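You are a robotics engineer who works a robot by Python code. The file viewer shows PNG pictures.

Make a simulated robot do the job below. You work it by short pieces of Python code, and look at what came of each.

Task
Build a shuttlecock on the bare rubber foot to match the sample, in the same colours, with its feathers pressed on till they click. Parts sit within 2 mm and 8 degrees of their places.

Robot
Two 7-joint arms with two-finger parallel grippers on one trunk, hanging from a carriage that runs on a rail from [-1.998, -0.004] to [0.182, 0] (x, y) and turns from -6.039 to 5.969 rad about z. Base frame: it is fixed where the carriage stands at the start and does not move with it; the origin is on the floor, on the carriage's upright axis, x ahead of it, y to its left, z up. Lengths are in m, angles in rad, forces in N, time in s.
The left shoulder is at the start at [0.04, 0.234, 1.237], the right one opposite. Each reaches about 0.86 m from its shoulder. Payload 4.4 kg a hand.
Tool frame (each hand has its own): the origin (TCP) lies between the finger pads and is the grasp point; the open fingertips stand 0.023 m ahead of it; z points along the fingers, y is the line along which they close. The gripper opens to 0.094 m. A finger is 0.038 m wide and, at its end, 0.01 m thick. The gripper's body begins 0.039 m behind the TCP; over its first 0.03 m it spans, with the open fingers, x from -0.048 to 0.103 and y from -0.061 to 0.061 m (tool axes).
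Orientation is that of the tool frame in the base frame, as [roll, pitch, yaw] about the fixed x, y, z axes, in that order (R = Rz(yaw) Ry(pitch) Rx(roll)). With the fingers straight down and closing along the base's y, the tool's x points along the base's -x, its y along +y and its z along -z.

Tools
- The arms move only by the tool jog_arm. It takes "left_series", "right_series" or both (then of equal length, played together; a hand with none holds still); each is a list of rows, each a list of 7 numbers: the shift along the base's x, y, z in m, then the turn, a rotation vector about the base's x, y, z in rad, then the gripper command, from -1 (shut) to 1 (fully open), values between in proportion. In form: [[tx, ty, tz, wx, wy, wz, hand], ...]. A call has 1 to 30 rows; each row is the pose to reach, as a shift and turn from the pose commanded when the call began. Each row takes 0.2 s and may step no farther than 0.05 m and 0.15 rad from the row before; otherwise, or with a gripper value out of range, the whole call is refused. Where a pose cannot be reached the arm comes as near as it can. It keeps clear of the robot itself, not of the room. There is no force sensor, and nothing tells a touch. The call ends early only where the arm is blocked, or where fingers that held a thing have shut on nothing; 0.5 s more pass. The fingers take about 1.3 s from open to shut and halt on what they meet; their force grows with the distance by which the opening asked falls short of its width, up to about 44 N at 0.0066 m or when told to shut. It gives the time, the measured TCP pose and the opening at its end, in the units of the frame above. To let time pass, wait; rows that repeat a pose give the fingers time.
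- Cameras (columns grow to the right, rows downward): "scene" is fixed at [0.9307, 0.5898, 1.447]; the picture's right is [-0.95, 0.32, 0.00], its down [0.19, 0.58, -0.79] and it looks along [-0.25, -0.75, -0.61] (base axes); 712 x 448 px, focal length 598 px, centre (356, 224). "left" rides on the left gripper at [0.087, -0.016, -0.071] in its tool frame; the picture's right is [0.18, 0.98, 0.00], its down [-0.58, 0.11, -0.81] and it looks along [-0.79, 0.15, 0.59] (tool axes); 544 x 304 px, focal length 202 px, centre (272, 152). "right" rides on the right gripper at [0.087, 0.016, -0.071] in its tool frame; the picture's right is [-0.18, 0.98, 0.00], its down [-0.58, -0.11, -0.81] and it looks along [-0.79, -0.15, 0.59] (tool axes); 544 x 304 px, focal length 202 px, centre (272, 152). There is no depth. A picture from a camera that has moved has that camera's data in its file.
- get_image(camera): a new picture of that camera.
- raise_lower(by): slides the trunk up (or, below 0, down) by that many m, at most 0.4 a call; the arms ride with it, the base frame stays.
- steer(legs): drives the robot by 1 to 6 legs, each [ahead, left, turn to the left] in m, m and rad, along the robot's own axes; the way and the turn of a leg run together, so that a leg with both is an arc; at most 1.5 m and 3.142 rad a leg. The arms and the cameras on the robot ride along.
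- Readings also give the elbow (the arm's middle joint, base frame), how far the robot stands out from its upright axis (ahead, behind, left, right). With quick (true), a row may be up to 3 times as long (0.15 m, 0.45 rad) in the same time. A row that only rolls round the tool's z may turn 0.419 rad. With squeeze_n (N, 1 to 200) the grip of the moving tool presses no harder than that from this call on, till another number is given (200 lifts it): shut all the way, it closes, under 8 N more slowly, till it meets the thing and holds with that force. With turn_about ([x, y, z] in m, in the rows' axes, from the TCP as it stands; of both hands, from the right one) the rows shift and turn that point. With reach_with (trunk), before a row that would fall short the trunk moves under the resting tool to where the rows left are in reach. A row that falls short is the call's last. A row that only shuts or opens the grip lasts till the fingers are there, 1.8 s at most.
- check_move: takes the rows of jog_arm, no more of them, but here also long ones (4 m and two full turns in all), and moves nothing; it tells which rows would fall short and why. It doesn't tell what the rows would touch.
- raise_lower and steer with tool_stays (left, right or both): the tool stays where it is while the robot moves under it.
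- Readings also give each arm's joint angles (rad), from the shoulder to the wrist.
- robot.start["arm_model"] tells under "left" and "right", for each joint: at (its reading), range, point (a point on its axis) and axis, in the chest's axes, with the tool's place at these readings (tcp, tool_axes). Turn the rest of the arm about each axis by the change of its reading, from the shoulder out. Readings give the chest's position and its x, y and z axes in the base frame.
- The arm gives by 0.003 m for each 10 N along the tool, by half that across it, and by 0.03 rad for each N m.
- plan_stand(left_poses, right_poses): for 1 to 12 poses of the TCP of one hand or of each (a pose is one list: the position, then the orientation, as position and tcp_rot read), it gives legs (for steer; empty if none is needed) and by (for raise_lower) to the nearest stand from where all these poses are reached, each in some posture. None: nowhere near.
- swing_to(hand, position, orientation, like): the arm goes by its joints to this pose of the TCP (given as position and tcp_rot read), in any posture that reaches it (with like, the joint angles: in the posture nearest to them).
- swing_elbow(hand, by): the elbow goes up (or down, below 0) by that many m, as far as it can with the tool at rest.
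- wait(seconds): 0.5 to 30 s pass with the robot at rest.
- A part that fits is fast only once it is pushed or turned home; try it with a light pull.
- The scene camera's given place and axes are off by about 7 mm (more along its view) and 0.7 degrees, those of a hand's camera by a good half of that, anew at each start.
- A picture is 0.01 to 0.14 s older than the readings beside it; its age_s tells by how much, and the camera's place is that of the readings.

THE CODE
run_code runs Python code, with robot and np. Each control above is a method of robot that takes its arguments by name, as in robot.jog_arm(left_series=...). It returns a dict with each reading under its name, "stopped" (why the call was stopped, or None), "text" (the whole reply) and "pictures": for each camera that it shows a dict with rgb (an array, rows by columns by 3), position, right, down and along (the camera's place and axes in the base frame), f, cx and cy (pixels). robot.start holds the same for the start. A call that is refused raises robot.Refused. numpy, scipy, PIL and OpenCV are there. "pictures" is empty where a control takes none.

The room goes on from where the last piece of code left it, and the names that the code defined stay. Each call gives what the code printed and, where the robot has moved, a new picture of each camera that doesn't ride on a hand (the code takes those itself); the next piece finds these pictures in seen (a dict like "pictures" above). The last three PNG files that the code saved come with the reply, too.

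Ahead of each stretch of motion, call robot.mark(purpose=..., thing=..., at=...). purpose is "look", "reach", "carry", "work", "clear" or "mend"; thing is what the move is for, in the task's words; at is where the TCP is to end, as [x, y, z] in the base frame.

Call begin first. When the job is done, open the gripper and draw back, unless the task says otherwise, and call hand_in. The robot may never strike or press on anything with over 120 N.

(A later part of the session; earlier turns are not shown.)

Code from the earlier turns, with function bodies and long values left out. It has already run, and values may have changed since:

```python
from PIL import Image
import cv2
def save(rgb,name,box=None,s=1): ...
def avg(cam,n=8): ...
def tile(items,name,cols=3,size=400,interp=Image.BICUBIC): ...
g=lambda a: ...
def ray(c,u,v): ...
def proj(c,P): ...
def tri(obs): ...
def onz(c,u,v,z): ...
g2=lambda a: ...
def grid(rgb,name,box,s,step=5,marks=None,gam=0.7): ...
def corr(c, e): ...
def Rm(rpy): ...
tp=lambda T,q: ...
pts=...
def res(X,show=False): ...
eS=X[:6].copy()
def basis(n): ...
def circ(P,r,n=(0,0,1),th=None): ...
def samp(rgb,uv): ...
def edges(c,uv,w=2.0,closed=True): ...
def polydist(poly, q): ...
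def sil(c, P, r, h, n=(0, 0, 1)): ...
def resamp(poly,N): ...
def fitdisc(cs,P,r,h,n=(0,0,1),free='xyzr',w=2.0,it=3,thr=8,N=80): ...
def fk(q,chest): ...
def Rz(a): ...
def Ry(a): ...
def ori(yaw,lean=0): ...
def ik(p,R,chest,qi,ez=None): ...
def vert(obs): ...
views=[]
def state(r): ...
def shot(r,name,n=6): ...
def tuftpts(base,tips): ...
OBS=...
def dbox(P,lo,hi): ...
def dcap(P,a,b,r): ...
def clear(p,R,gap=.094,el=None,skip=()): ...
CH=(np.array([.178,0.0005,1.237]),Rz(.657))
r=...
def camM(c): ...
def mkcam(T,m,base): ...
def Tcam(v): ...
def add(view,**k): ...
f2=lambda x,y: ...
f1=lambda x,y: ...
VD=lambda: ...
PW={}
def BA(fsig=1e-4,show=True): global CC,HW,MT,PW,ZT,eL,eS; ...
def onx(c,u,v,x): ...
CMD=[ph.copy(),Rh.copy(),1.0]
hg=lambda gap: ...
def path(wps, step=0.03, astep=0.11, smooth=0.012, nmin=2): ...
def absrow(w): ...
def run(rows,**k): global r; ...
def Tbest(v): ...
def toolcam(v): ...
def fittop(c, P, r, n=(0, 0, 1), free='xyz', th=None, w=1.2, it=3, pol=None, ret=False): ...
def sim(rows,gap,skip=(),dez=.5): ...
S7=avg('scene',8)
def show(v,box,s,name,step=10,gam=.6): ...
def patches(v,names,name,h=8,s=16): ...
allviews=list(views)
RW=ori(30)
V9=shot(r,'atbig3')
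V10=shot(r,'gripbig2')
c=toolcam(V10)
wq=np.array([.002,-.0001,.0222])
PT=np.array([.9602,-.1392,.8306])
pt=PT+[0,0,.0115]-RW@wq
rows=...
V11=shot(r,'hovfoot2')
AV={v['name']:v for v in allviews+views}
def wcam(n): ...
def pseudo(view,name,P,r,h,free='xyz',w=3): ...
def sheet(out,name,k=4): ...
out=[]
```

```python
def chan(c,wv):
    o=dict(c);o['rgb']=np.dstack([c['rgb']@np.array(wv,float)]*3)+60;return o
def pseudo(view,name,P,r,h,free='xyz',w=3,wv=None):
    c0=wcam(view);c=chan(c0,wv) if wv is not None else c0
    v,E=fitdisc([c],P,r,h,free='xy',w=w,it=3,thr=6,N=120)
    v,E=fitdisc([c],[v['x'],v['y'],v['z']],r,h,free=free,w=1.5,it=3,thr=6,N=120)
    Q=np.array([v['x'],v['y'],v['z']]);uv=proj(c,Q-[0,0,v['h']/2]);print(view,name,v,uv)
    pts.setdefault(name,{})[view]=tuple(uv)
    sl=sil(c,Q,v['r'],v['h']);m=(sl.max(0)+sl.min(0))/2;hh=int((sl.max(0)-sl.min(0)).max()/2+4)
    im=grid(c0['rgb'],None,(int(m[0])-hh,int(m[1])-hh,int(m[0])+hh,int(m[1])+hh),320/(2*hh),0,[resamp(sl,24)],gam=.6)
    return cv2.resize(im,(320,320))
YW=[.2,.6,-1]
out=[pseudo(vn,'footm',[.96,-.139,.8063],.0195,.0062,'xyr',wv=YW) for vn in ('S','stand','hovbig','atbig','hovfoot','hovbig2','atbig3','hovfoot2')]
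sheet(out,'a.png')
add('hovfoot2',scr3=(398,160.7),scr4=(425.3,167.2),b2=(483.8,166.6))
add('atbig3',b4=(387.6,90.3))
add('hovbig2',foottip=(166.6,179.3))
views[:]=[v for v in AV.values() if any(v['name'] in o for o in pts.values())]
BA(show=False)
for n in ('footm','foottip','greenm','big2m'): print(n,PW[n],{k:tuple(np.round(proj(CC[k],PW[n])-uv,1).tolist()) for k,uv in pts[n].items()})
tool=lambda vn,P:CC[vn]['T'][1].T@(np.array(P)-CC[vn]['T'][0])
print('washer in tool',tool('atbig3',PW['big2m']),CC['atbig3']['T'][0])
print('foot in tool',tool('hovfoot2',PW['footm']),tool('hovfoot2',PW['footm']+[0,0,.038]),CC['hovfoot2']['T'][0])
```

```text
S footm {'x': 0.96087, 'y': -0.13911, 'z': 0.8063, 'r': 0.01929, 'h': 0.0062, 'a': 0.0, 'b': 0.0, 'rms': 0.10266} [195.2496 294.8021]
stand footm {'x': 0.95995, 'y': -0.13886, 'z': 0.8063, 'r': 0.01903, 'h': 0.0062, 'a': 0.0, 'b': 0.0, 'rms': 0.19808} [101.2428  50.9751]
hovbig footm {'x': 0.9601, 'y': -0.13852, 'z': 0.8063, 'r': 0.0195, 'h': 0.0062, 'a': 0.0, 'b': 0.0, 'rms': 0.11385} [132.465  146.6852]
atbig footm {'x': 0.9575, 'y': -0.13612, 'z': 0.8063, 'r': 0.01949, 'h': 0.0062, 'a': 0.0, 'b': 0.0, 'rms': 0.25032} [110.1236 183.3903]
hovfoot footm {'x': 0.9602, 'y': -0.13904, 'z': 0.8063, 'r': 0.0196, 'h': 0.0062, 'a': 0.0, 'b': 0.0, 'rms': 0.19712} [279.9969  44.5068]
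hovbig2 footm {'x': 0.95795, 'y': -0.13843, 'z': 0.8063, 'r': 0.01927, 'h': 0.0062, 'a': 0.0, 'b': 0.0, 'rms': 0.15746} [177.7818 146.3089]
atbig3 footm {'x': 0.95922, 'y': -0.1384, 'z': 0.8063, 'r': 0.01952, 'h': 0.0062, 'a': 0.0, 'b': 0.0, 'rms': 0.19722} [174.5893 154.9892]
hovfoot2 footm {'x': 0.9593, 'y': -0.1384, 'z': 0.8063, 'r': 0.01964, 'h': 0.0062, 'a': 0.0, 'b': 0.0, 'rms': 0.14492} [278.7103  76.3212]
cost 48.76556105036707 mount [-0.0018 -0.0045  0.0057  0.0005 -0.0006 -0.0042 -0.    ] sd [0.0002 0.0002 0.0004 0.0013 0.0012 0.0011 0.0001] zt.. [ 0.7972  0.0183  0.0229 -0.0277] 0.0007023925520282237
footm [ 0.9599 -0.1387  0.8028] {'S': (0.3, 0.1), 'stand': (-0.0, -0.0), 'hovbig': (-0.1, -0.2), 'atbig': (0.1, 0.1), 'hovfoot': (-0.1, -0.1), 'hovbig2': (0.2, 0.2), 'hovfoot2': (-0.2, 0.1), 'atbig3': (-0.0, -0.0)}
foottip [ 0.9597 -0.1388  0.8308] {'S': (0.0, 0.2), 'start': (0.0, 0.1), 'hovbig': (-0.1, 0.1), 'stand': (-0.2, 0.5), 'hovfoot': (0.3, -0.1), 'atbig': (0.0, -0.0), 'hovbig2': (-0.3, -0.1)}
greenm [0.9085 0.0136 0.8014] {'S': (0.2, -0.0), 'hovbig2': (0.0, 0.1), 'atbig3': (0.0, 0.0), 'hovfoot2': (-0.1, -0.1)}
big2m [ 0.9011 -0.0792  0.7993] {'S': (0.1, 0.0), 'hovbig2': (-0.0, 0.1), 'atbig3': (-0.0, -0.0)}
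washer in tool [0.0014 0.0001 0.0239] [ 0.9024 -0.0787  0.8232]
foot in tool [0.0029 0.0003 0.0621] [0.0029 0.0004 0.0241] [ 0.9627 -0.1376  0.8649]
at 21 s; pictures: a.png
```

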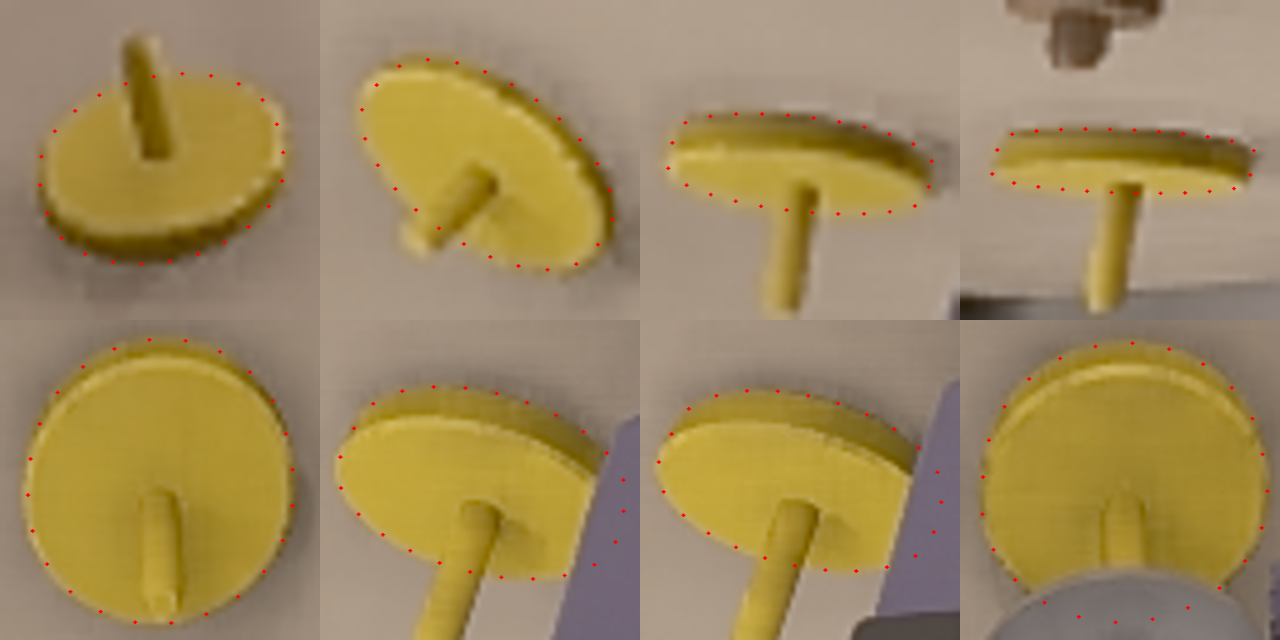

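```python
def footin(v,P0,rr=.01955,name=None):
    # foot's mid centre in the tool frame; depth from its size and from the hand's height
    T=Tbest(v);c=chan(toolcam(v),YW);n=-(T[1].T@[0,0,1.])
    f,E=fitdisc([c],np.array(P0)-n*.0031,rr,-.0062,n,free='xy',w=3,thr=10,N=160)
    f,E=fitdisc([c],[f['x'],f['y'],f['z']],rr,-.0062,n,free='xyz',w=1.5,thr=10,N=160)
    A=np.array([f['x'],f['y'],f['z']])+n*.0031
    d=A-c['position'];hz=(v['T'][0][2]+Tcam(v)[0][2]+fk(v['q'],CH)[0][2]+.0008)/3
    B=c['position']+d*((hz-.8028)-c['position']@n)/(d@n)
    return A,B,n,E[0]
print(footin(V11,[.0029,.0003,.062])[:3])
wq=np.array([.0012,-.00025,.0239])
d=RW@np.array([.0017,.0006,.0075])
robot.mark(purpose='carry',thing='large steel washer',at=[CMD[0][0]+d[0],CMD[0][1]+d[1],0.832])
run(path([(CMD[0]+d,RW,-1)],step=.01))
V12=shot(r,'tip1');print(Tcam(V12)[0],fk(V12['q'],CH)[0])
A,B,n,E=footin(V12,[.0012,-.0002,.0546]);print(A,B,n,A-n*(A[2]-.024),B-n*(B[2]-.024))
print(fitdisc([toolcam(V12)],[.0012,0,.023],.018,-.0015,free='xy')[0],fitdisc([toolcam(V9)],[.0012,0,.023],.018,-.0015,free='xy')[0])
grid(V12['rgb'],'r.png',(220,35,340,145),9,10,[E],gam=.55);
```

```text
(array([0.0037, 0.0005, 0.0609]), array([0.003 , 0.0004, 0.062 ]), array([-0.0011, -0.0022,  1.    ]))
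stopped None t 21.8 cmd [ 0.9601 -0.1384  0.8568] read [ 0.9606 -0.138   0.8572] drot [-0.0024  0.0009 -0.001 ] gap 0.0346 elbow [0.7024, -0.2774, 1.1589] chest [0.1785, 0.0001, 1.2374] q [1.232, 1.035, -1.717, 0.991, 1.669, -1.11, 0.08]
[ 0.9609 -0.1378  0.8573] [ 0.9603 -0.1381  0.8565]
[0.0019 0.0003 0.0532] [0.001  0.0002 0.0545] [-0.0013  0.0007  1.    ] [0.002  0.0003 0.024 ] [0.0011 0.0002 0.024 ]
{'x': 0.00125, 'y': -0.00011, 'z': 0.023, 'r': 0.018, 'h': -0.0015, 'a': 0.0, 'b': 0.0, 'rms': 0.1991} {'x': 0.00155, 'y': 0.00012, 'z': 0.023, 'r': 0.018, 'h': -0.0015, 'a': 0.0, 'b': 0.0, 'rms': 0.10025}
at 22 s; pictures: scene, r.png
```

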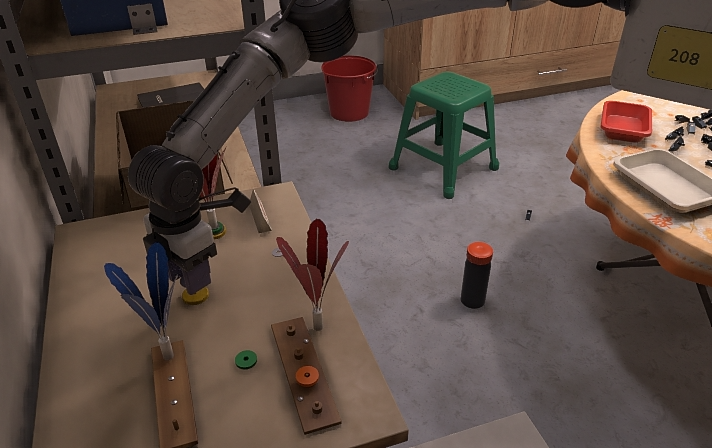

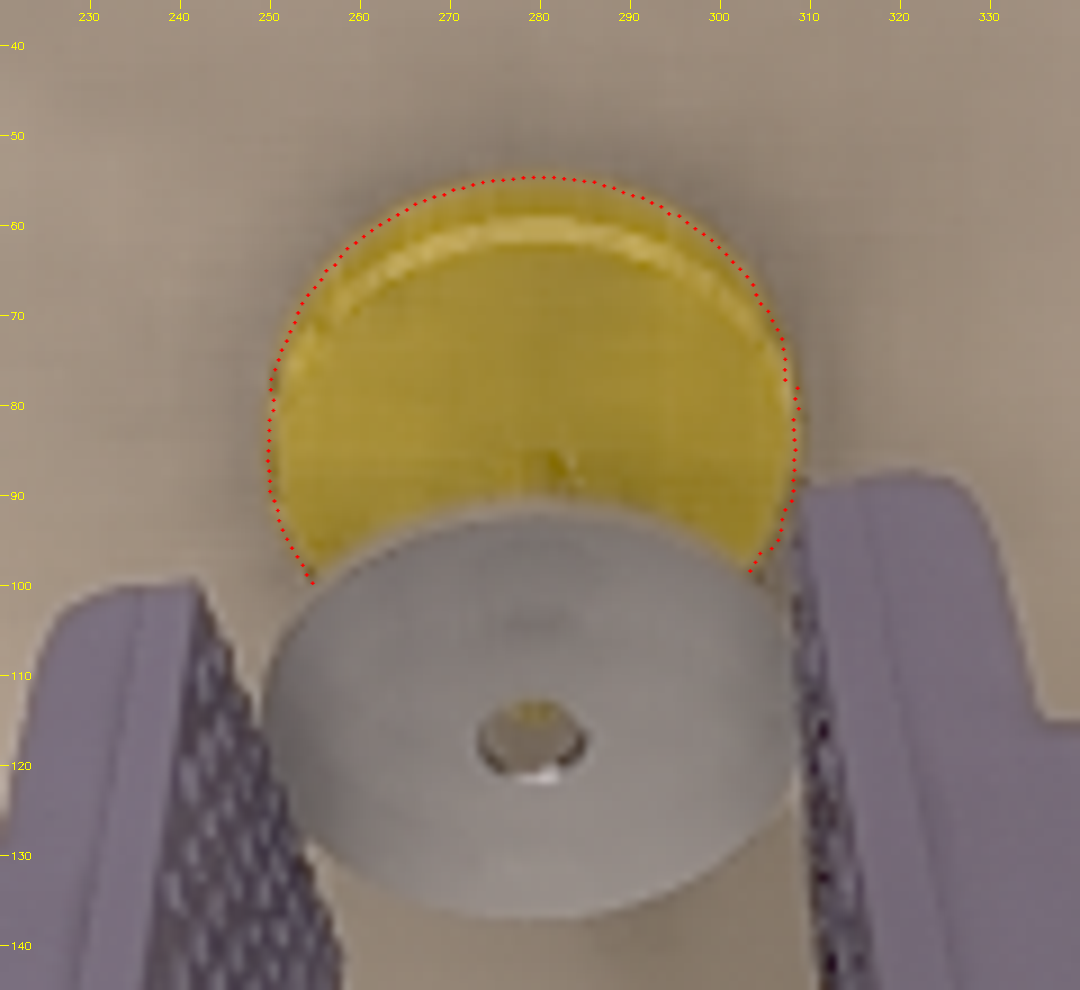

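```python
d=RW@np.array([0,.0003,.006])
run([np.r_[d[:2],-.002,0,0,0,-1],np.r_[d[:2],-.004,0,0,0,-1],np.r_[d,0,0,0,-1]])
V13=shot(r,'tip2');print(Tcam(V13)[0],fk(V13['q'],CH)[0])
A,B,n,E=footin(V13,[.0012,-.0002,.0486]);print(A,B)
grid(V13['rgb'],'r.png',(220,35,340,145),9,10,gam=.55);
```

```text
stopped None t 22.8 cmd [ 0.96   -0.1382  0.8508] read [ 0.9606 -0.1375  0.85  ] drot [-0.0005  0.002  -0.001 ] gap 0.0346 elbow [0.7039, -0.2751, 1.156] chest [0.1784, 0.0002, 1.2374] q [1.22, 1.026, -1.714, 0.977, 1.67, -1.101, 0.075]
[ 0.9605 -0.1356  0.8511] [ 0.9605 -0.1377  0.8508]
[ 0.002  -0.0004  0.0472] [ 0.0013 -0.0005  0.0481]
at 23 s; pictures: scene, r.png
```

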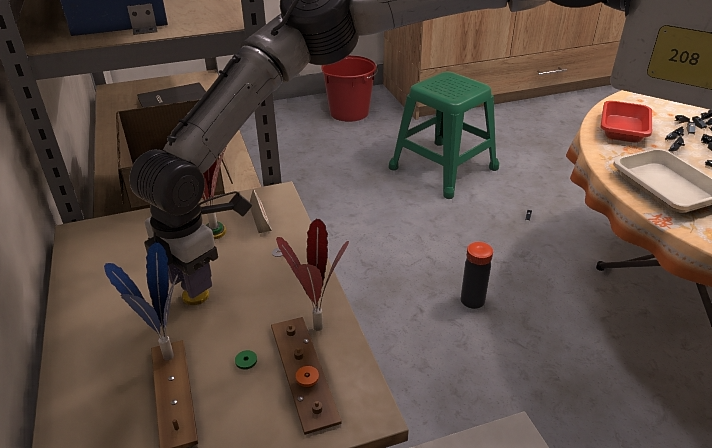

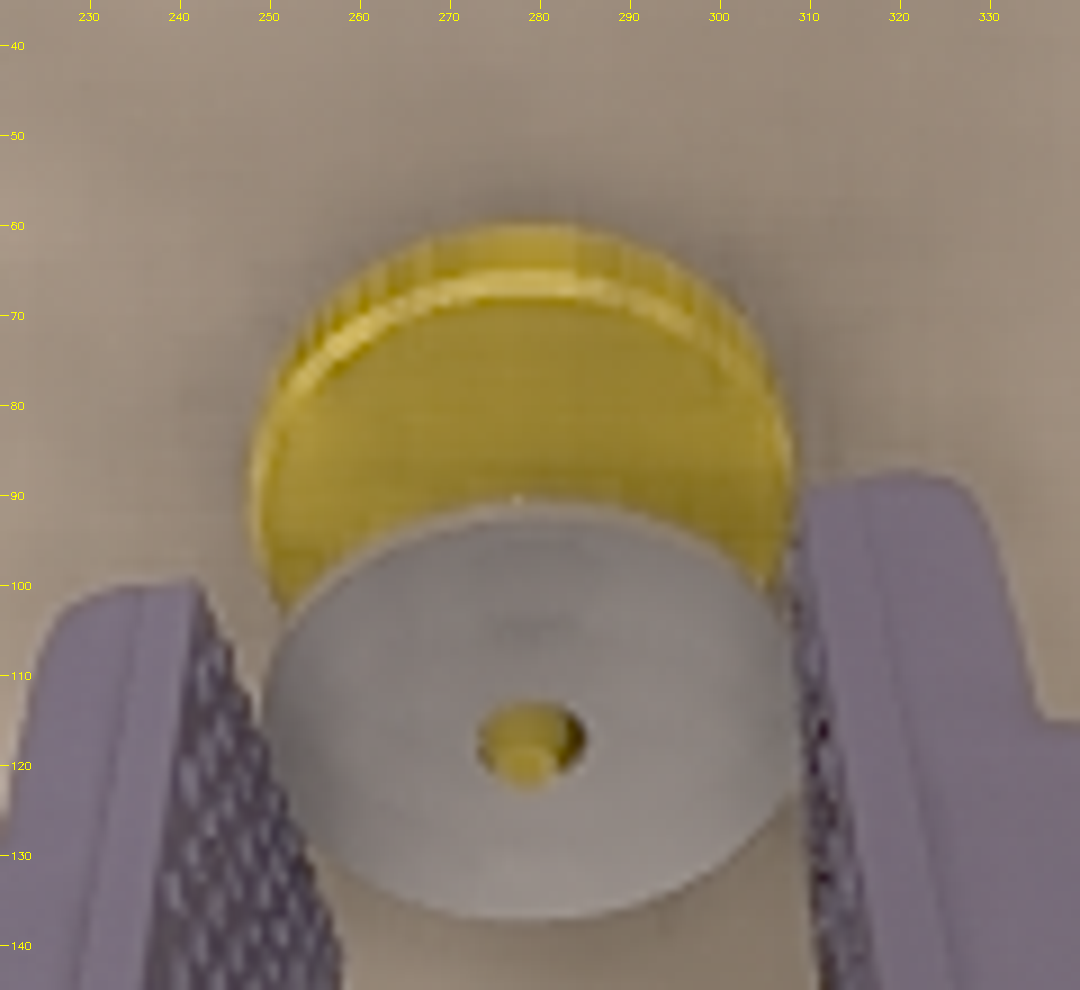

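```python
d=RW@np.array([0,-.0002,.0186])
run(path([(CMD[0]+d,RW,-1)],step=.008))
robot.mark(purpose='clear',thing='large steel washer',at=CMD[0].tolist())
run([[0,0,0,0,0,0,hg(.042)]],squeeze_n=200)
V14=shot(r,'rel1');print(Tcam(V14)[0],fk(V14['q'],CH)[0])
grid(V14['rgb'],'r.png',(220,60,340,170),9,10,gam=.55);
PG=PW['greenm']
for yw in (-45,-35,-25,-15,40,50,60): print(yw,[clear(np.array([PG[0],PG[1],z]),ori(yw),.042) for z in (.823,.85,.88,.91)])
for yw in (-25,):
    RG=ori(yw)
    rows=path([(CMD[0]+[0,0,.04],RW,CMD[2]),([.915,-.085,.925],ori(20),CMD[2]),([.902,-.02,.94],ori(-10),CMD[2]),([PG[0]-.004,PG[1],.91],RG,CMD[2]),([PG[0],PG[1],.836],RG,CMD[2])],step=.03,astep=.14)
    sim(rows,.042,dez=.45)
```

```text
stopped None t 24.0 cmd [ 0.9601 -0.1384  0.8322] read [ 0.9596 -0.1385  0.8325] drot [-0.0005  0.002  -0.001 ] gap 0.0346 elbow [0.7026, -0.2653, 1.1443] chest [0.1785, 0.0001, 1.2374] q [1.178, 0.998, -1.705, 0.93, 1.682, -1.073, 0.051]
stopped None t 24.6 cmd [ 0.9601 -0.1384  0.8322] read [ 0.9611 -0.1383  0.833 ] drot [-0.0005  0.002  -0.001 ] gap 0.0416 elbow [0.7026, -0.2653, 1.1443] chest [0.1785, 0.0001, 1.2374] q [1.178, 0.997, -1.703, 0.925, 1.684, -1.075, 0.047]
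[ 0.9615 -0.1374  0.8313] [ 0.9599 -0.1386  0.8314]
-45 [(0.002, 'blue/wrist'), (0.009, 'blue/wrist'), (0.007, 'blue/box'), (0.007, 'blue/box')]
-35 [(0.002, 'blue/wrist'), (0.009, 'blue/wrist'), (0.006, 'blue/box'), (0.006, 'blue/box')]
-25 [(0.002, 'blue/wrist'), (0.009, 'blue/wrist'), (0.009, 'blue/box'), (0.009, 'blue/box')]
-15 [(0.002, 'blue/wrist'), (0.0, 'red/cam'), (0.0, 'red/cam'), (0.007, 'red/cam')]
40 [(0.0, 'red/cam'), (0.0, 'red/cam'), (0.0, 'red/cam'), (0.0, 'blue/body')]
50 [(0.0, 'red/cam'), (0.0, 'red/cam'), (0.0, 'red/cam'), (0.0, 'blue/body')]
60 [(0.002, 'blue/wrist'), (0.0, 'red/cam'), (0.0, 'red/cam'), (0.003, 'blue/body')]
[ 0.96   -0.1383  0.8486] 0.0 [ 0.6998 -0.2771  1.1518] [ 1.19  1.03 -1.66  0.97  1.64 -1.12  0.07] (0.028, 'blue/wrist')
[ 0.9557 -0.1332  0.8751] 0.0 [ 0.698  -0.2897  1.1636] [ 1.22  1.07 -1.63  1.06  1.6  -1.17  0.14] (0.027, 'blue/box')
[ 0.9415 -0.1164  0.894 ] 0.0 [ 0.6962 -0.2988  1.1721] [ 1.24  1.1  -1.61  1.18  1.56 -1.21  0.29] (0.016, 'blue/box')
[ 0.9262 -0.0982  0.9119] 0.0 [ 0.6955 -0.3041  1.1802] [ 1.28  1.12 -1.61  1.28  1.53 -1.24  0.44] (0.017, 'blue/box')
[ 0.9148 -0.0803  0.9253] 0.0 [ 0.6968 -0.3031  1.1862] [ 1.31  1.12 -1.62  1.35  1.52 -1.27  0.59] (0.025, 'blue/box')
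[ 0.9106 -0.063   0.9301] 0.0 [ 0.7006 -0.2944  1.1883] [ 1.34  1.09 -1.64  1.36  1.52 -1.28  0.76] (0.027, 'red/cam')
[ 0.9071 -0.0457  0.9341] 0.0 [ 0.7045 -0.2844  1.1901] [ 1.36  1.07 -1.66  1.37  1.52 -1.28  0.93] (0.029, 'blue/body')
[ 0.9038 -0.0284  0.9376] 0.0 [ 0.7083 -0.2738  1.1917] [ 1.37  1.04 -1.67  1.37  1.53 -1.29  1.1 ] (0.028, 'blue/body')
[ 0.9028 -0.0108  0.9314] 0.0 [ 0.7124 -0.2588  1.1889] [ 1.38  1.   -1.68  1.34  1.53 -1.28  1.26] (0.02, 'blue/box')
[0.904  0.0064 0.9153] 0.0 [ 0.716  -0.2399  1.1817] [ 1.36  0.94 -1.7   1.29  1.53 -1.25  1.4 ] (0.011, 'blue/box')
[0.9055 0.0135 0.891 ] 0.0 [ 0.7169 -0.2262  1.1707] [ 1.33  0.9  -1.72  1.23  1.54 -1.2   1.44] (0.011, 'blue/box')
[0.9071 0.0136 0.8613] 0.0 [ 0.716  -0.2153  1.1574] [ 1.29  0.87 -1.74  1.17  1.55 -1.15  1.42] (0.012, 'blue/box')
[0.9081 0.0136 0.8434] 0.0 [ 0.7152 -0.2077  1.1493] [ 1.26  0.84 -1.75  1.12  1.56 -1.11  1.4 ] (0.007, 'blue/wrist')
[0.9085 0.0136 0.836 ] 0.0 [ 0.7148 -0.2043  1.146 ] [ 1.26  0.83 -1.76  1.1   1.57 -1.1   1.39] (0.004, 'blue/wrist')
at 25 s; pictures: scene, r.png
```

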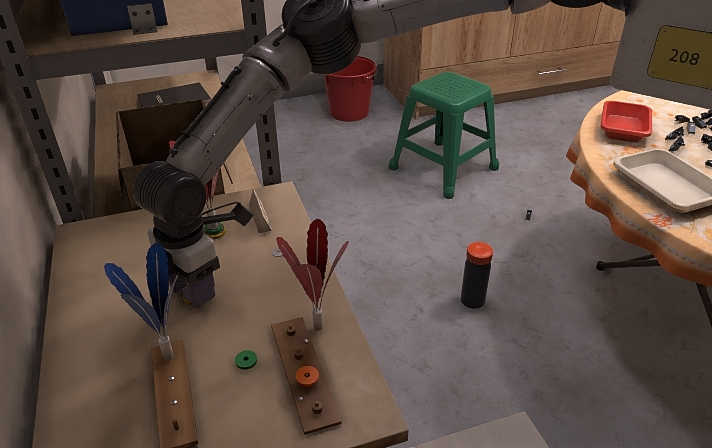

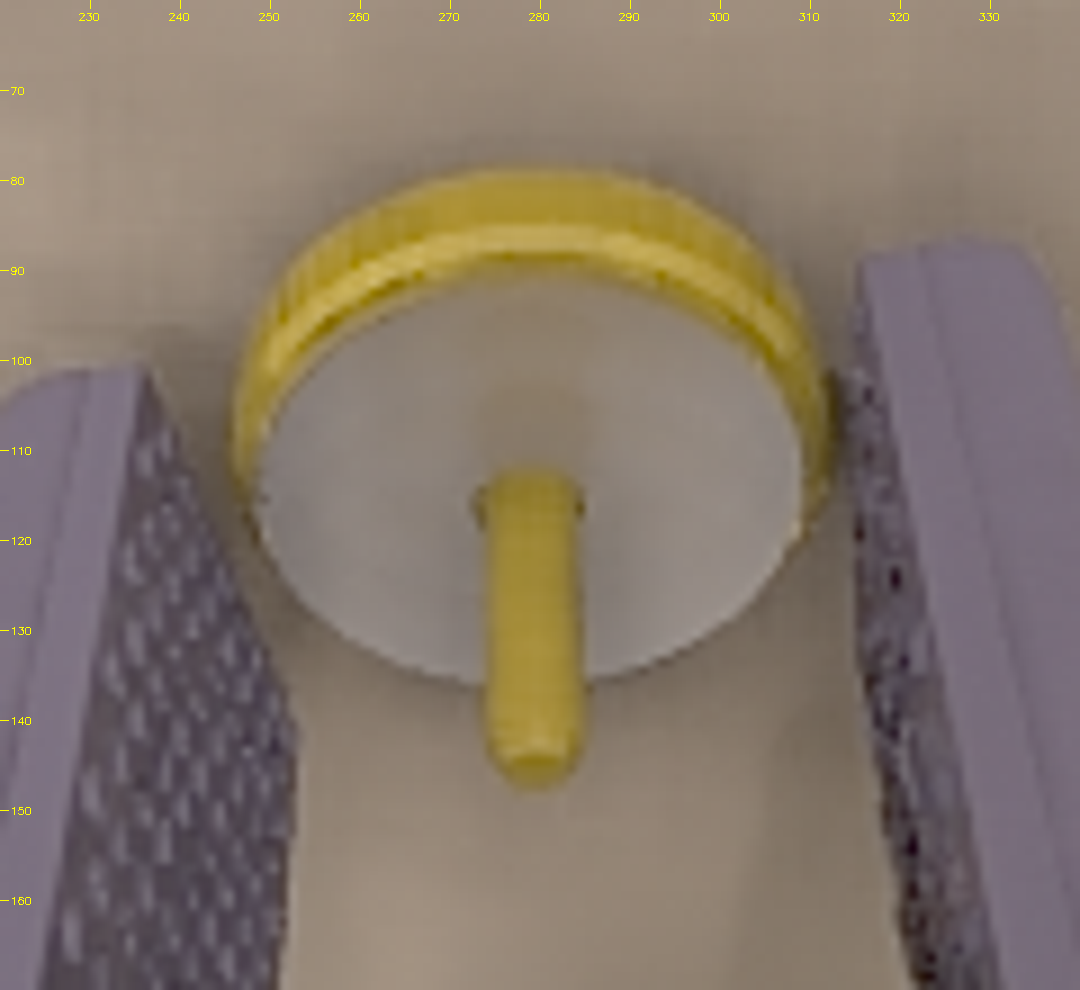

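```python
for k in ('red','blue','sample','sign'): OBS[k]=OBS[k]+[.0022,-.0005,0]
for yw in (-35,-28,-20):
  for ln,off in ((0,-.008),(2,-.006),(3,-.005)):
    R_=ori(yw,ln);p_=PG-R_@[off,0,.0215]
    print(yw,ln,off,[clear(p_-R_[:,2]*s_,R_,.042,np.array([.715,-.2,1.14+s_*.45])) for s_ in (0,.03,.06,.09)])
RG=ori(-28,2);pG=PG-RG@[-.006,0,.0222]
rows=path([(CMD[0]+[0,0,.04],RW,CMD[2]),([.92,-.115,.905],ori(26),CMD[2]),([.905,-.07,.94],ori(12),CMD[2]),([.9,0,.945],ori(-18,1),CMD[2]),(pG-RG[:,2]*.085,RG,CMD[2]),(pG-RG[:,2]*.012,RG,CMD[2])],step=.032,astep=.14)
sim(rows,.042,dez=.5)
```

```text
-35 0 -0.008 [(0.008, 'red/fore'), (0.014, 'red/body'), (0.014, 'red/body'), (0.016, 'red/body')]
-35 2 -0.006 [(0.006, 'red/fore'), (0.014, 'red/body'), (0.014, 'red/body'), (0.016, 'red/body')]
-35 3 -0.005 [(0.006, 'red/fore'), (0.013, 'red/body'), (0.013, 'red/body'), (0.016, 'red/body')]
-28 0 -0.008 [(0.007, 'red/fore'), (0.013, 'red/body'), (0.013, 'red/body'), (0.013, 'red/body')]
-28 2 -0.006 [(0.006, 'red/fore'), (0.011, 'red/body'), (0.011, 'red/body'), (0.011, 'red/body')]
-28 3 -0.005 [(0.005, 'red/fore'), (0.01, 'red/body'), (0.01, 'red/body'), (0.011, 'red/body')]
-20 0 -0.008 [(0.007, 'red/fore'), (0.007, 'red/cam'), (0.007, 'red/cam'), (0.012, 'red/cam')]
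-20 2 -0.006 [(0.005, 'red/fore'), (0.007, 'red/cam'), (0.007, 'red/cam'), (0.01, 'red/cam')]
-20 3 -0.005 [(0.004, 'red/fore'), (0.007, 'red/cam'), (0.007, 'red/cam'), (0.009, 'red/cam')]
[ 0.96   -0.1383  0.8494] 0.0 [ 0.7    -0.2773  1.153 ] [ 1.19  1.03 -1.67  0.98  1.65 -1.11  0.07] (0.029, 'blue/wrist')
[ 0.9528 -0.1341  0.8765] 0.0 [ 0.6973 -0.2931  1.1665] [ 1.23  1.08 -1.65  1.08  1.61 -1.16  0.15] (0.028, 'blue/box')
[ 0.932  -0.1217  0.8954] 0.0 [ 0.6923 -0.3098  1.1759] [ 1.25  1.13 -1.62  1.23  1.55 -1.2   0.3 ] (0.027, 'blue/box')
[ 0.9166 -0.1036  0.9137] 0.0 [ 0.6918 -0.3144  1.185 ] [ 1.29  1.15 -1.64  1.34  1.53 -1.23  0.46] (0.03, 'blue/box')
[ 0.9085 -0.08    0.9319] 0.0 [ 0.696  -0.3075  1.1941] [ 1.36  1.13 -1.67  1.39  1.53 -1.26  0.66] (0.027, 'red/body')
[ 0.9043 -0.0592  0.9406] 0.0 [ 0.7009 -0.2969  1.1984] [ 1.39  1.1  -1.7   1.4   1.54 -1.27  0.84] (0.033, 'red/body')
[ 0.9029 -0.0408  0.9421] 0.0 [ 0.7056 -0.2843  1.1992] [ 1.41  1.07 -1.71  1.4   1.54 -1.27  1.  ] (0.035, 'blue/body')
[ 0.9016 -0.0224  0.9434] 0.0 [ 0.7101 -0.271   1.1999] [ 1.42  1.03 -1.73  1.39  1.53 -1.27  1.17] (0.034, 'red/body')
[ 0.9004 -0.0044  0.9428] 0.0 [ 0.7141 -0.2569  1.1995] [ 1.43  0.99 -1.74  1.37  1.53 -1.27  1.33] (0.027, 'red/body')
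[0.8999 0.0106 0.923 ] 0.0 [ 0.717  -0.2403  1.1897] [ 1.4   0.95 -1.74  1.33  1.51 -1.24  1.48] (0.011, 'red/body')
[0.9003 0.0177 0.8934] 0.0 [ 0.7175 -0.2266  1.1749] [ 1.35  0.9  -1.74  1.28  1.5  -1.2   1.55] (0.011, 'red/body')
[0.9013 0.0174 0.8621] 0.0 [ 0.7161 -0.2169  1.1592] [ 1.29  0.87 -1.75  1.21  1.49 -1.14  1.53] (0.011, 'red/body')
[0.9019 0.0171 0.8432] 0.0 [ 0.715  -0.2102  1.1498] [ 1.26  0.85 -1.75  1.17  1.5  -1.11  1.51] (0.011, 'red/body')
[0.9021 0.017  0.8354] 0.0 [ 0.7144 -0.2071  1.1458] [ 1.25  0.84 -1.76  1.15  1.5  -1.1   1.51] (0.011, 'red/body')
at 25 s; pictures: none, as the robot has not moved
```

```python
RG=ori(-35,0);pG=PG-RG@[-.007,0,.0222]
rows=path([(CMD[0]+[0,0,.04],RW,CMD[2]),([.92,-.115,.905],ori(24),CMD[2]),([.905,-.07,.94],ori(8),CMD[2]),([.902,0,.948],ori(-25),CMD[2]),(pG+[0,0,.088],RG,CMD[2]),(pG+[0,0,.012],RG,CMD[2])],step=.032,astep=.14)
robot.mark(purpose='reach',thing='green disc',at=pG.tolist())
run(rows)
V15=shot(r,'hovgreen');print(Tcam(V15)[0],fk(V15['q'],CH)[0])
GW=[-1,1,0]
c=toolcam(V15)
w,E=fitdisc([chan(c,[1,-.3,0])],[-.007,0,.0317],.015,-.005,free='xy',w=3.5)
w,E=fitdisc([chan(c,[1,-.3,0])],[w['x'],w['y'],w['z']],.015,-.005,free='xyzh');print(w)
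grid(V15['rgb'],'r.png',(220,70,340,160),10,10,E,gam=.55);
save(g(V15['rgb']),'l.png',None,2.4)
```

```text
stopped None t 28.0 cmd [0.9027 0.0176 0.8356] read [0.9025 0.0173 0.8348] drot [0.0012 0.0028 0.0013] gap 0.0416 elbow [0.7127, -0.2054, 1.1411] chest [0.1785, 0.0002, 1.2373] q [1.243, 0.831, -1.738, 1.126, 1.545, -1.108, 1.583]
[0.9036 0.0186 0.8338] [0.9017 0.0189 0.8351]
{'x': -0.00865, 'y': -0.00156, 'z': 0.03197, 'r': 0.015, 'h': -0.00512, 'a': 0.0, 'b': 0.0, 'rms': 0.09923}
at 28 s; pictures: scene, r.png, l.png
```

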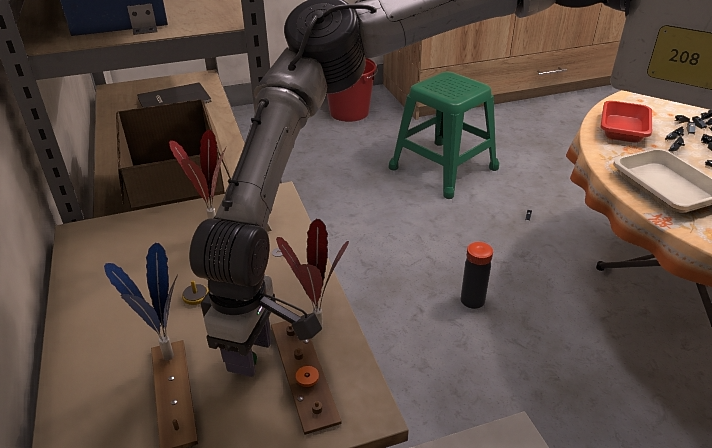

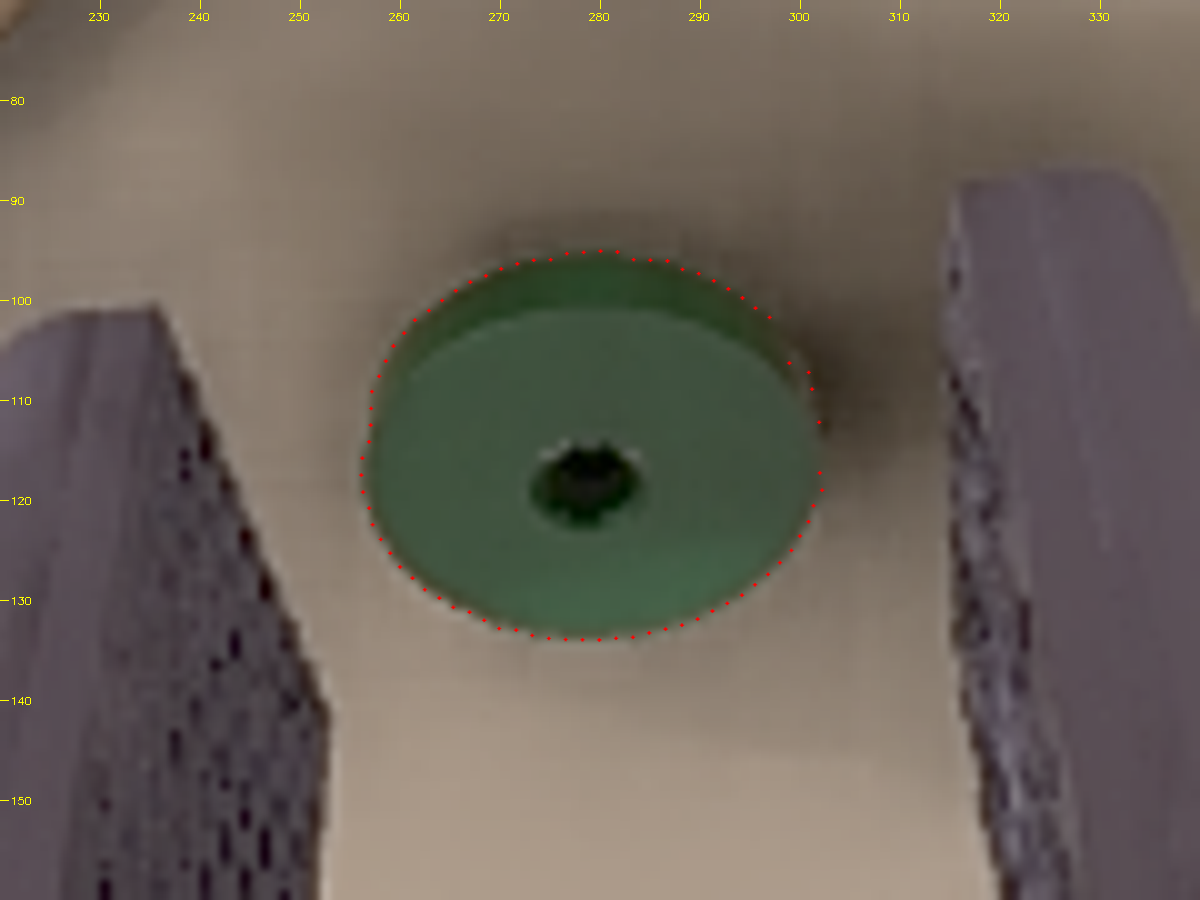

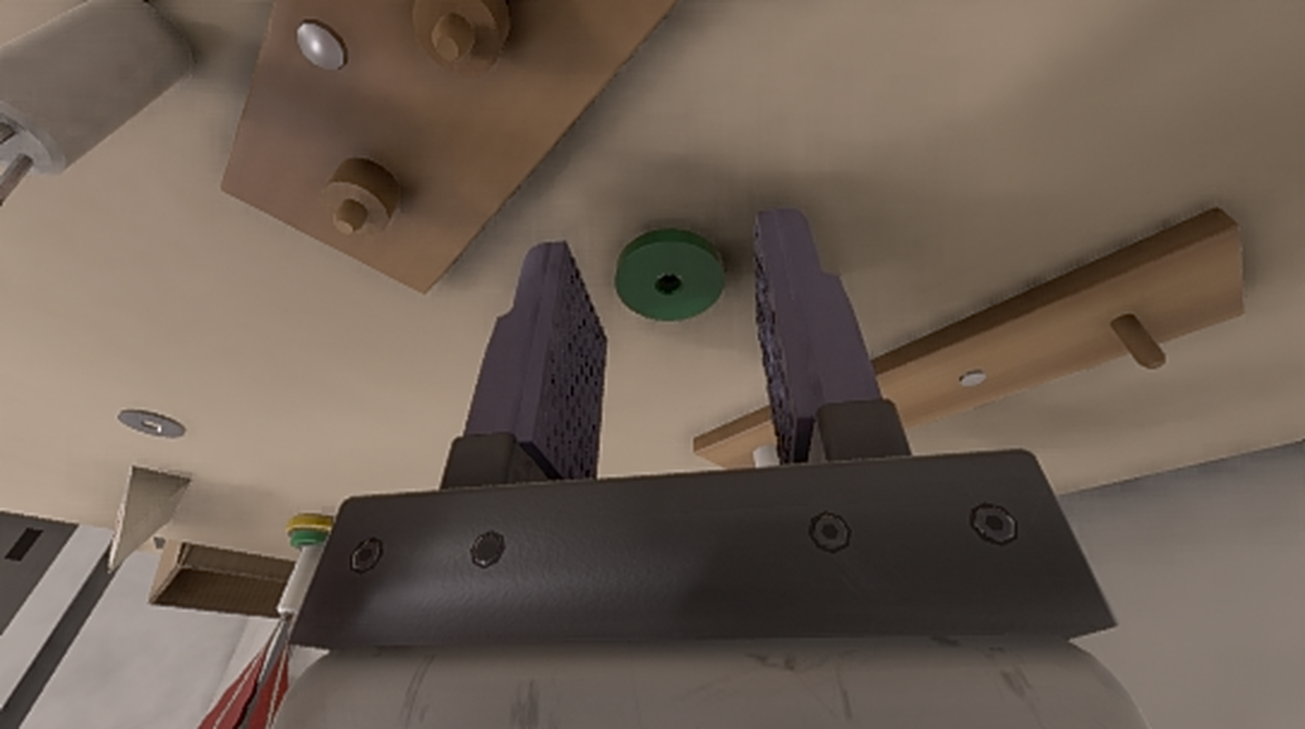

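```python
d=RG@np.array([-.002,-.0014,.0116])
rows=path([(CMD[0]+d,RG,hg(.038))],step=.01)
rows=np.vstack([rows,np.r_[rows[-1,:6],-1]])
run(rows,squeeze_n=10)
V16=shot(r,'gripgreen');print(Tcam(V16)[0],fk(V16['q'],CH)[0])
c=toolcam(V16)
w,E=fitdisc([chan(c,[1,-.6,0])],[-.0065,0,.020],.015,-.005,free='xy',w=3.5)
w,E=fitdisc([chan(c,[1,-.6,0])],[w['x'],w['y'],w['z']],.015,-.005,free='xyz');print(w)
grid(V16['rgb'],'r.png',(220,80,340,170),10,10,E,gam=.55);
```

```text
stopped None t 29.7 cmd [0.9036 0.0154 0.824 ] read [0.9031 0.0165 0.8234] drot [0.0028 0.0029 0.0033] gap 0.0288 elbow [0.7131, -0.2031, 1.138] chest [0.1785, 0.0001, 1.2373] q [1.22, 0.819, -1.733, 1.093, 1.546, -1.091, 1.566]
[0.9044 0.0162 0.8228] [0.9035 0.0159 0.8234]
{'x': -0.006, 'y': -0.00018, 'z': 0.01972, 'r': 0.015, 'h': -0.005, 'a': 0.0, 'b': 0.0, 'rms': 0.14037}
at 30 s; pictures: scene, r.png
```

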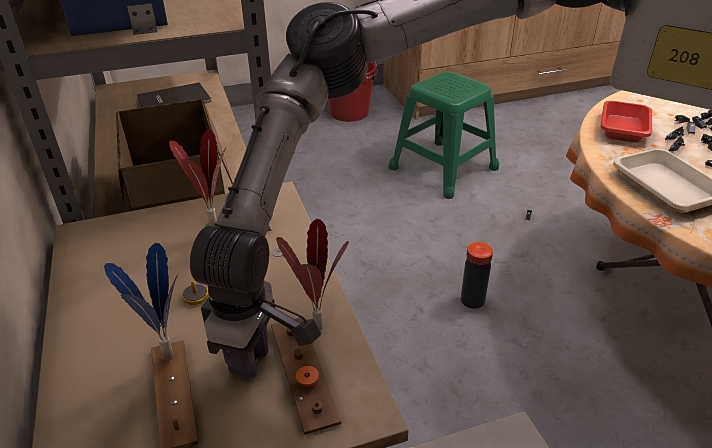

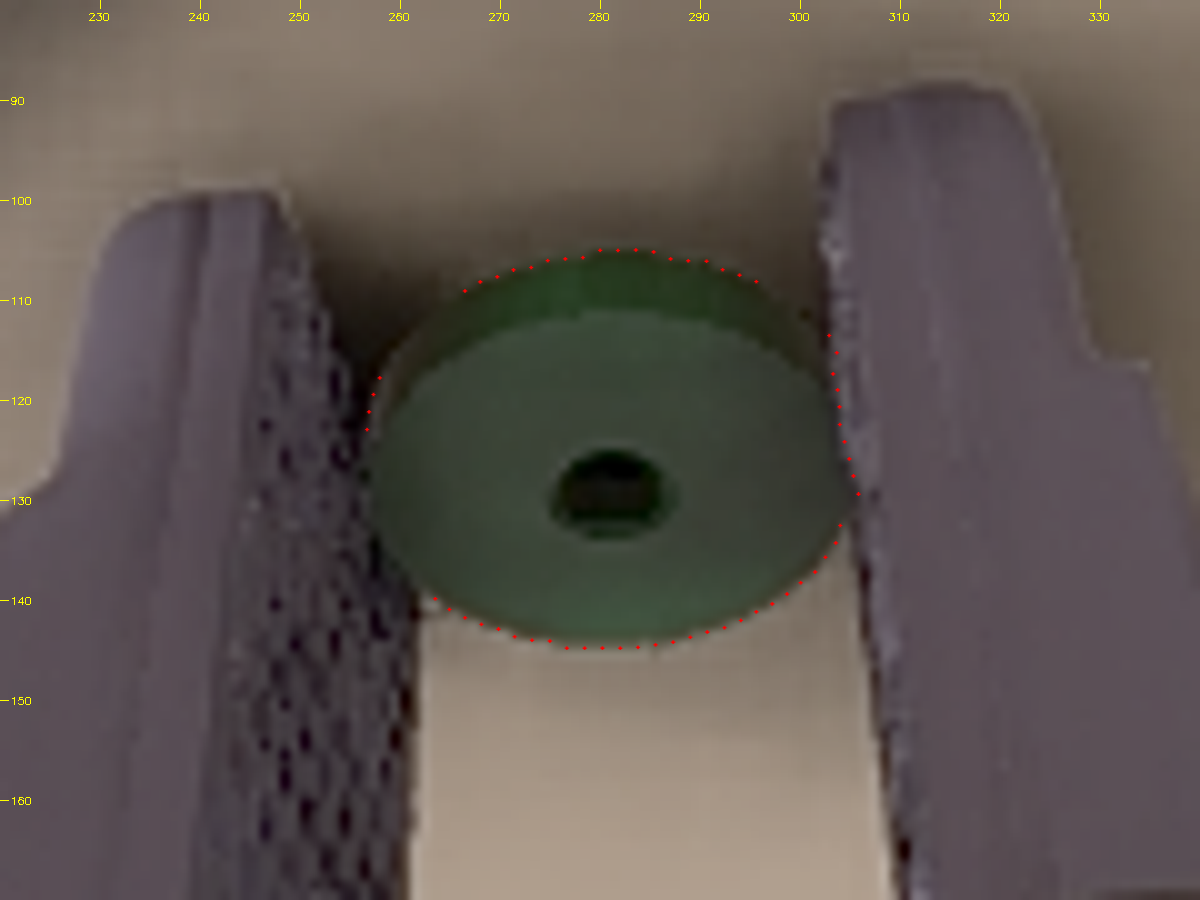

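```python
PFc=np.array([.9591,-.1390,0])
RF2=ori(-5);gq=np.array([-.006,-.0002,0])
pt=PFc-RF2@gq;pt[2]=.8595
rows=path([(CMD[0]+[-.001,.001,.088],RG,-1),([.902,-.005,.948],ori(-30),-1),([.905,-.08,.945],ori(-15),-1),([.935,-.135,.91],RF2,-1),(pt+[0,0,.02],RF2,-1),(pt,RF2,-1)],step=.03,astep=.14)
print(min(clear(*absrow(w),.03) for w in rows))
robot.mark(purpose='carry',thing='green disc',at=[pt[0],pt[1],.834])
run(rows)
V17=shot(r,'tipg');print(Tcam(V17)[0],fk(V17['q'],CH)[0])
A,B,n,E=footin(V17,[-.006,-.0002,.057]);print(A,B,n,B-n*(B[2]-.024))
c=toolcam(V17)
w,E2=fitdisc([chan(c,[1,-1,0])],[-.006,-.0002,.0197],.015,-.005,free='xy');print(w)
grid(V17['rgb'],'r.png',(220,45,340,155),9,10,[E,E2[0]],gam=.55);
```

```text
(0.012, 'blue/wrist')
stopped None t 32.8 cmd [ 0.9531 -0.1383  0.8595] read [ 0.9537 -0.1384  0.8597] drot [ 0.0013 -0.0031 -0.0033] gap 0.0287 elbow [0.6974, -0.2898, 1.1661] chest [0.1786, 0.0001, 1.2378] q [1.234, 1.061, -1.714, 1.047, 1.648, -1.107, 0.728]
[ 0.9549 -0.138   0.8594] [ 0.9533 -0.1384  0.8591]
[-0.0037 -0.0008  0.0536] [-0.0061 -0.0011  0.0569] [ 0.0023 -0.0014  1.    ] [-0.0062 -0.001   0.024 ]
{'x': -0.00599, 'y': -0.0004, 'z': 0.0197, 'r': 0.015, 'h': -0.005, 'a': 0.0, 'b': 0.0, 'rms': 0.34598}
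at 33 s; pictures: scene, r.png
```

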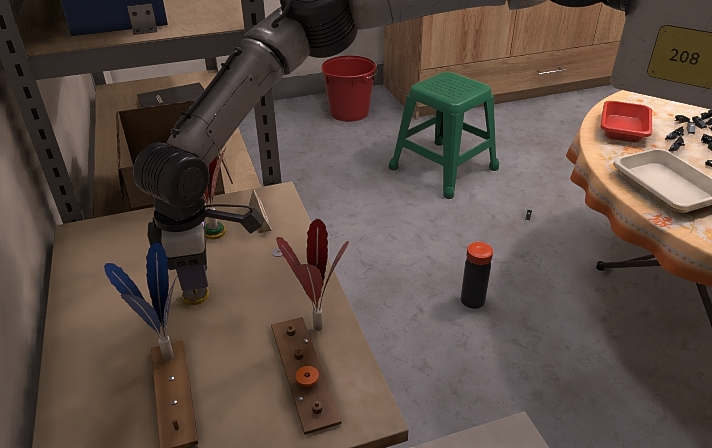

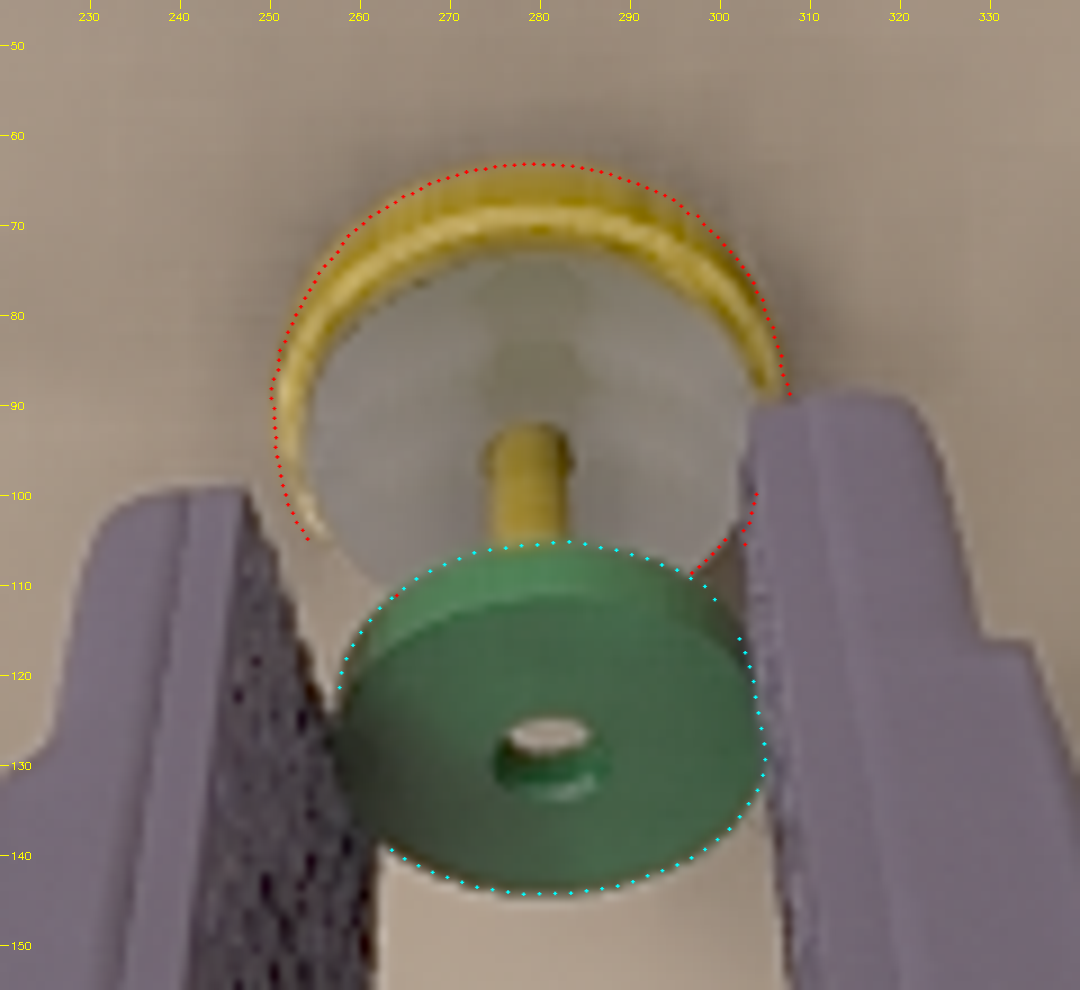

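```python
def hz(v): return (v['T'][0][2]+Tcam(v)[0][2]+fk(v['q'],CH)[0][2]+.0008)/3
def foot2(v,P0,rr=.0197):
    T=Tbest(v);c=chan(toolcam(v),YW);n=-(T[1].T@[0,0,1.]);z=hz(v)-.8028
    f,E=fitdisc([c],np.array([P0[0],P0[1],z-.0031]),rr,-.0062,n,free='xy',w=2.5,thr=14,N=160)
    B=np.array([f['x'],f['y'],f['z']]);return B-n*(B[2]-.024),f['rms']
for v,P0 in ((V11,[.003,0]),(V12,[.001,0]),(V13,[.001,0]),(V14,[.001,0]),(V17,[-.006,-.001])): print(v['name'],foot2(v,P0))
c=toolcam(V17)
print('post base',onz(c,278.8,96.3,hz(V17)-.8083),'hole',onz(c,281.2,129.3,.0197), 'V14',onz(c,278.9,116.4,hz(V14)-.8083),hz(V14))
```

```text
hovfoot2 (array([0.0031, 0.0005, 0.024 ]), 0.1497)
tip1 (array([0.0012, 0.0002, 0.024 ]), 0.09898)
tip2 (array([ 0.0013, -0.0005,  0.024 ]), 0.10305)
rel1 (array([ 0.0011, -0.0003,  0.024 ]), 0.19732)
tipg (array([-0.0057, -0.0009,  0.024 ]), 0.14366)
post base [-0.0057 -0.001   0.0514] hole [-0.0057 -0.      0.0197] V14 [ 0.0013 -0.0003  0.0239] 0.832152055694276
at 33 s; pictures: none, as the robot has not moved
```

```python
d=RF2@np.array([.0001,-.0008,0])
run([np.r_[d[:2],z,0,0,0,-1] for z in (-.0015,-.0035,-.006,-.009)])
V18=shot(r,'tipg2');print(Tcam(V18)[0],fk(V18['q'],CH)[0],foot2(V18,[-.006,0]))
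grid(V18['rgb'],'r.png',(220,45,340,155),9,10,gam=.55);
```

```text
stopped None t 33.9 cmd [ 0.953  -0.1391  0.8505] read [ 0.9529 -0.138   0.8508] drot [-0.0009 -0.0029 -0.0033] gap 0.0287 elbow [0.6983, -0.2841, 1.1612] chest [0.1785, 0.0001, 1.2378] q [1.215, 1.051, -1.712, 1.03, 1.651, -1.091, 0.723]
[ 0.9529 -0.1374  0.8503] [ 0.9526 -0.1393  0.8498] (array([-0.0064, -0.0007,  0.024 ]), 0.14325)
at 34 s; pictures: scene, r.png
```

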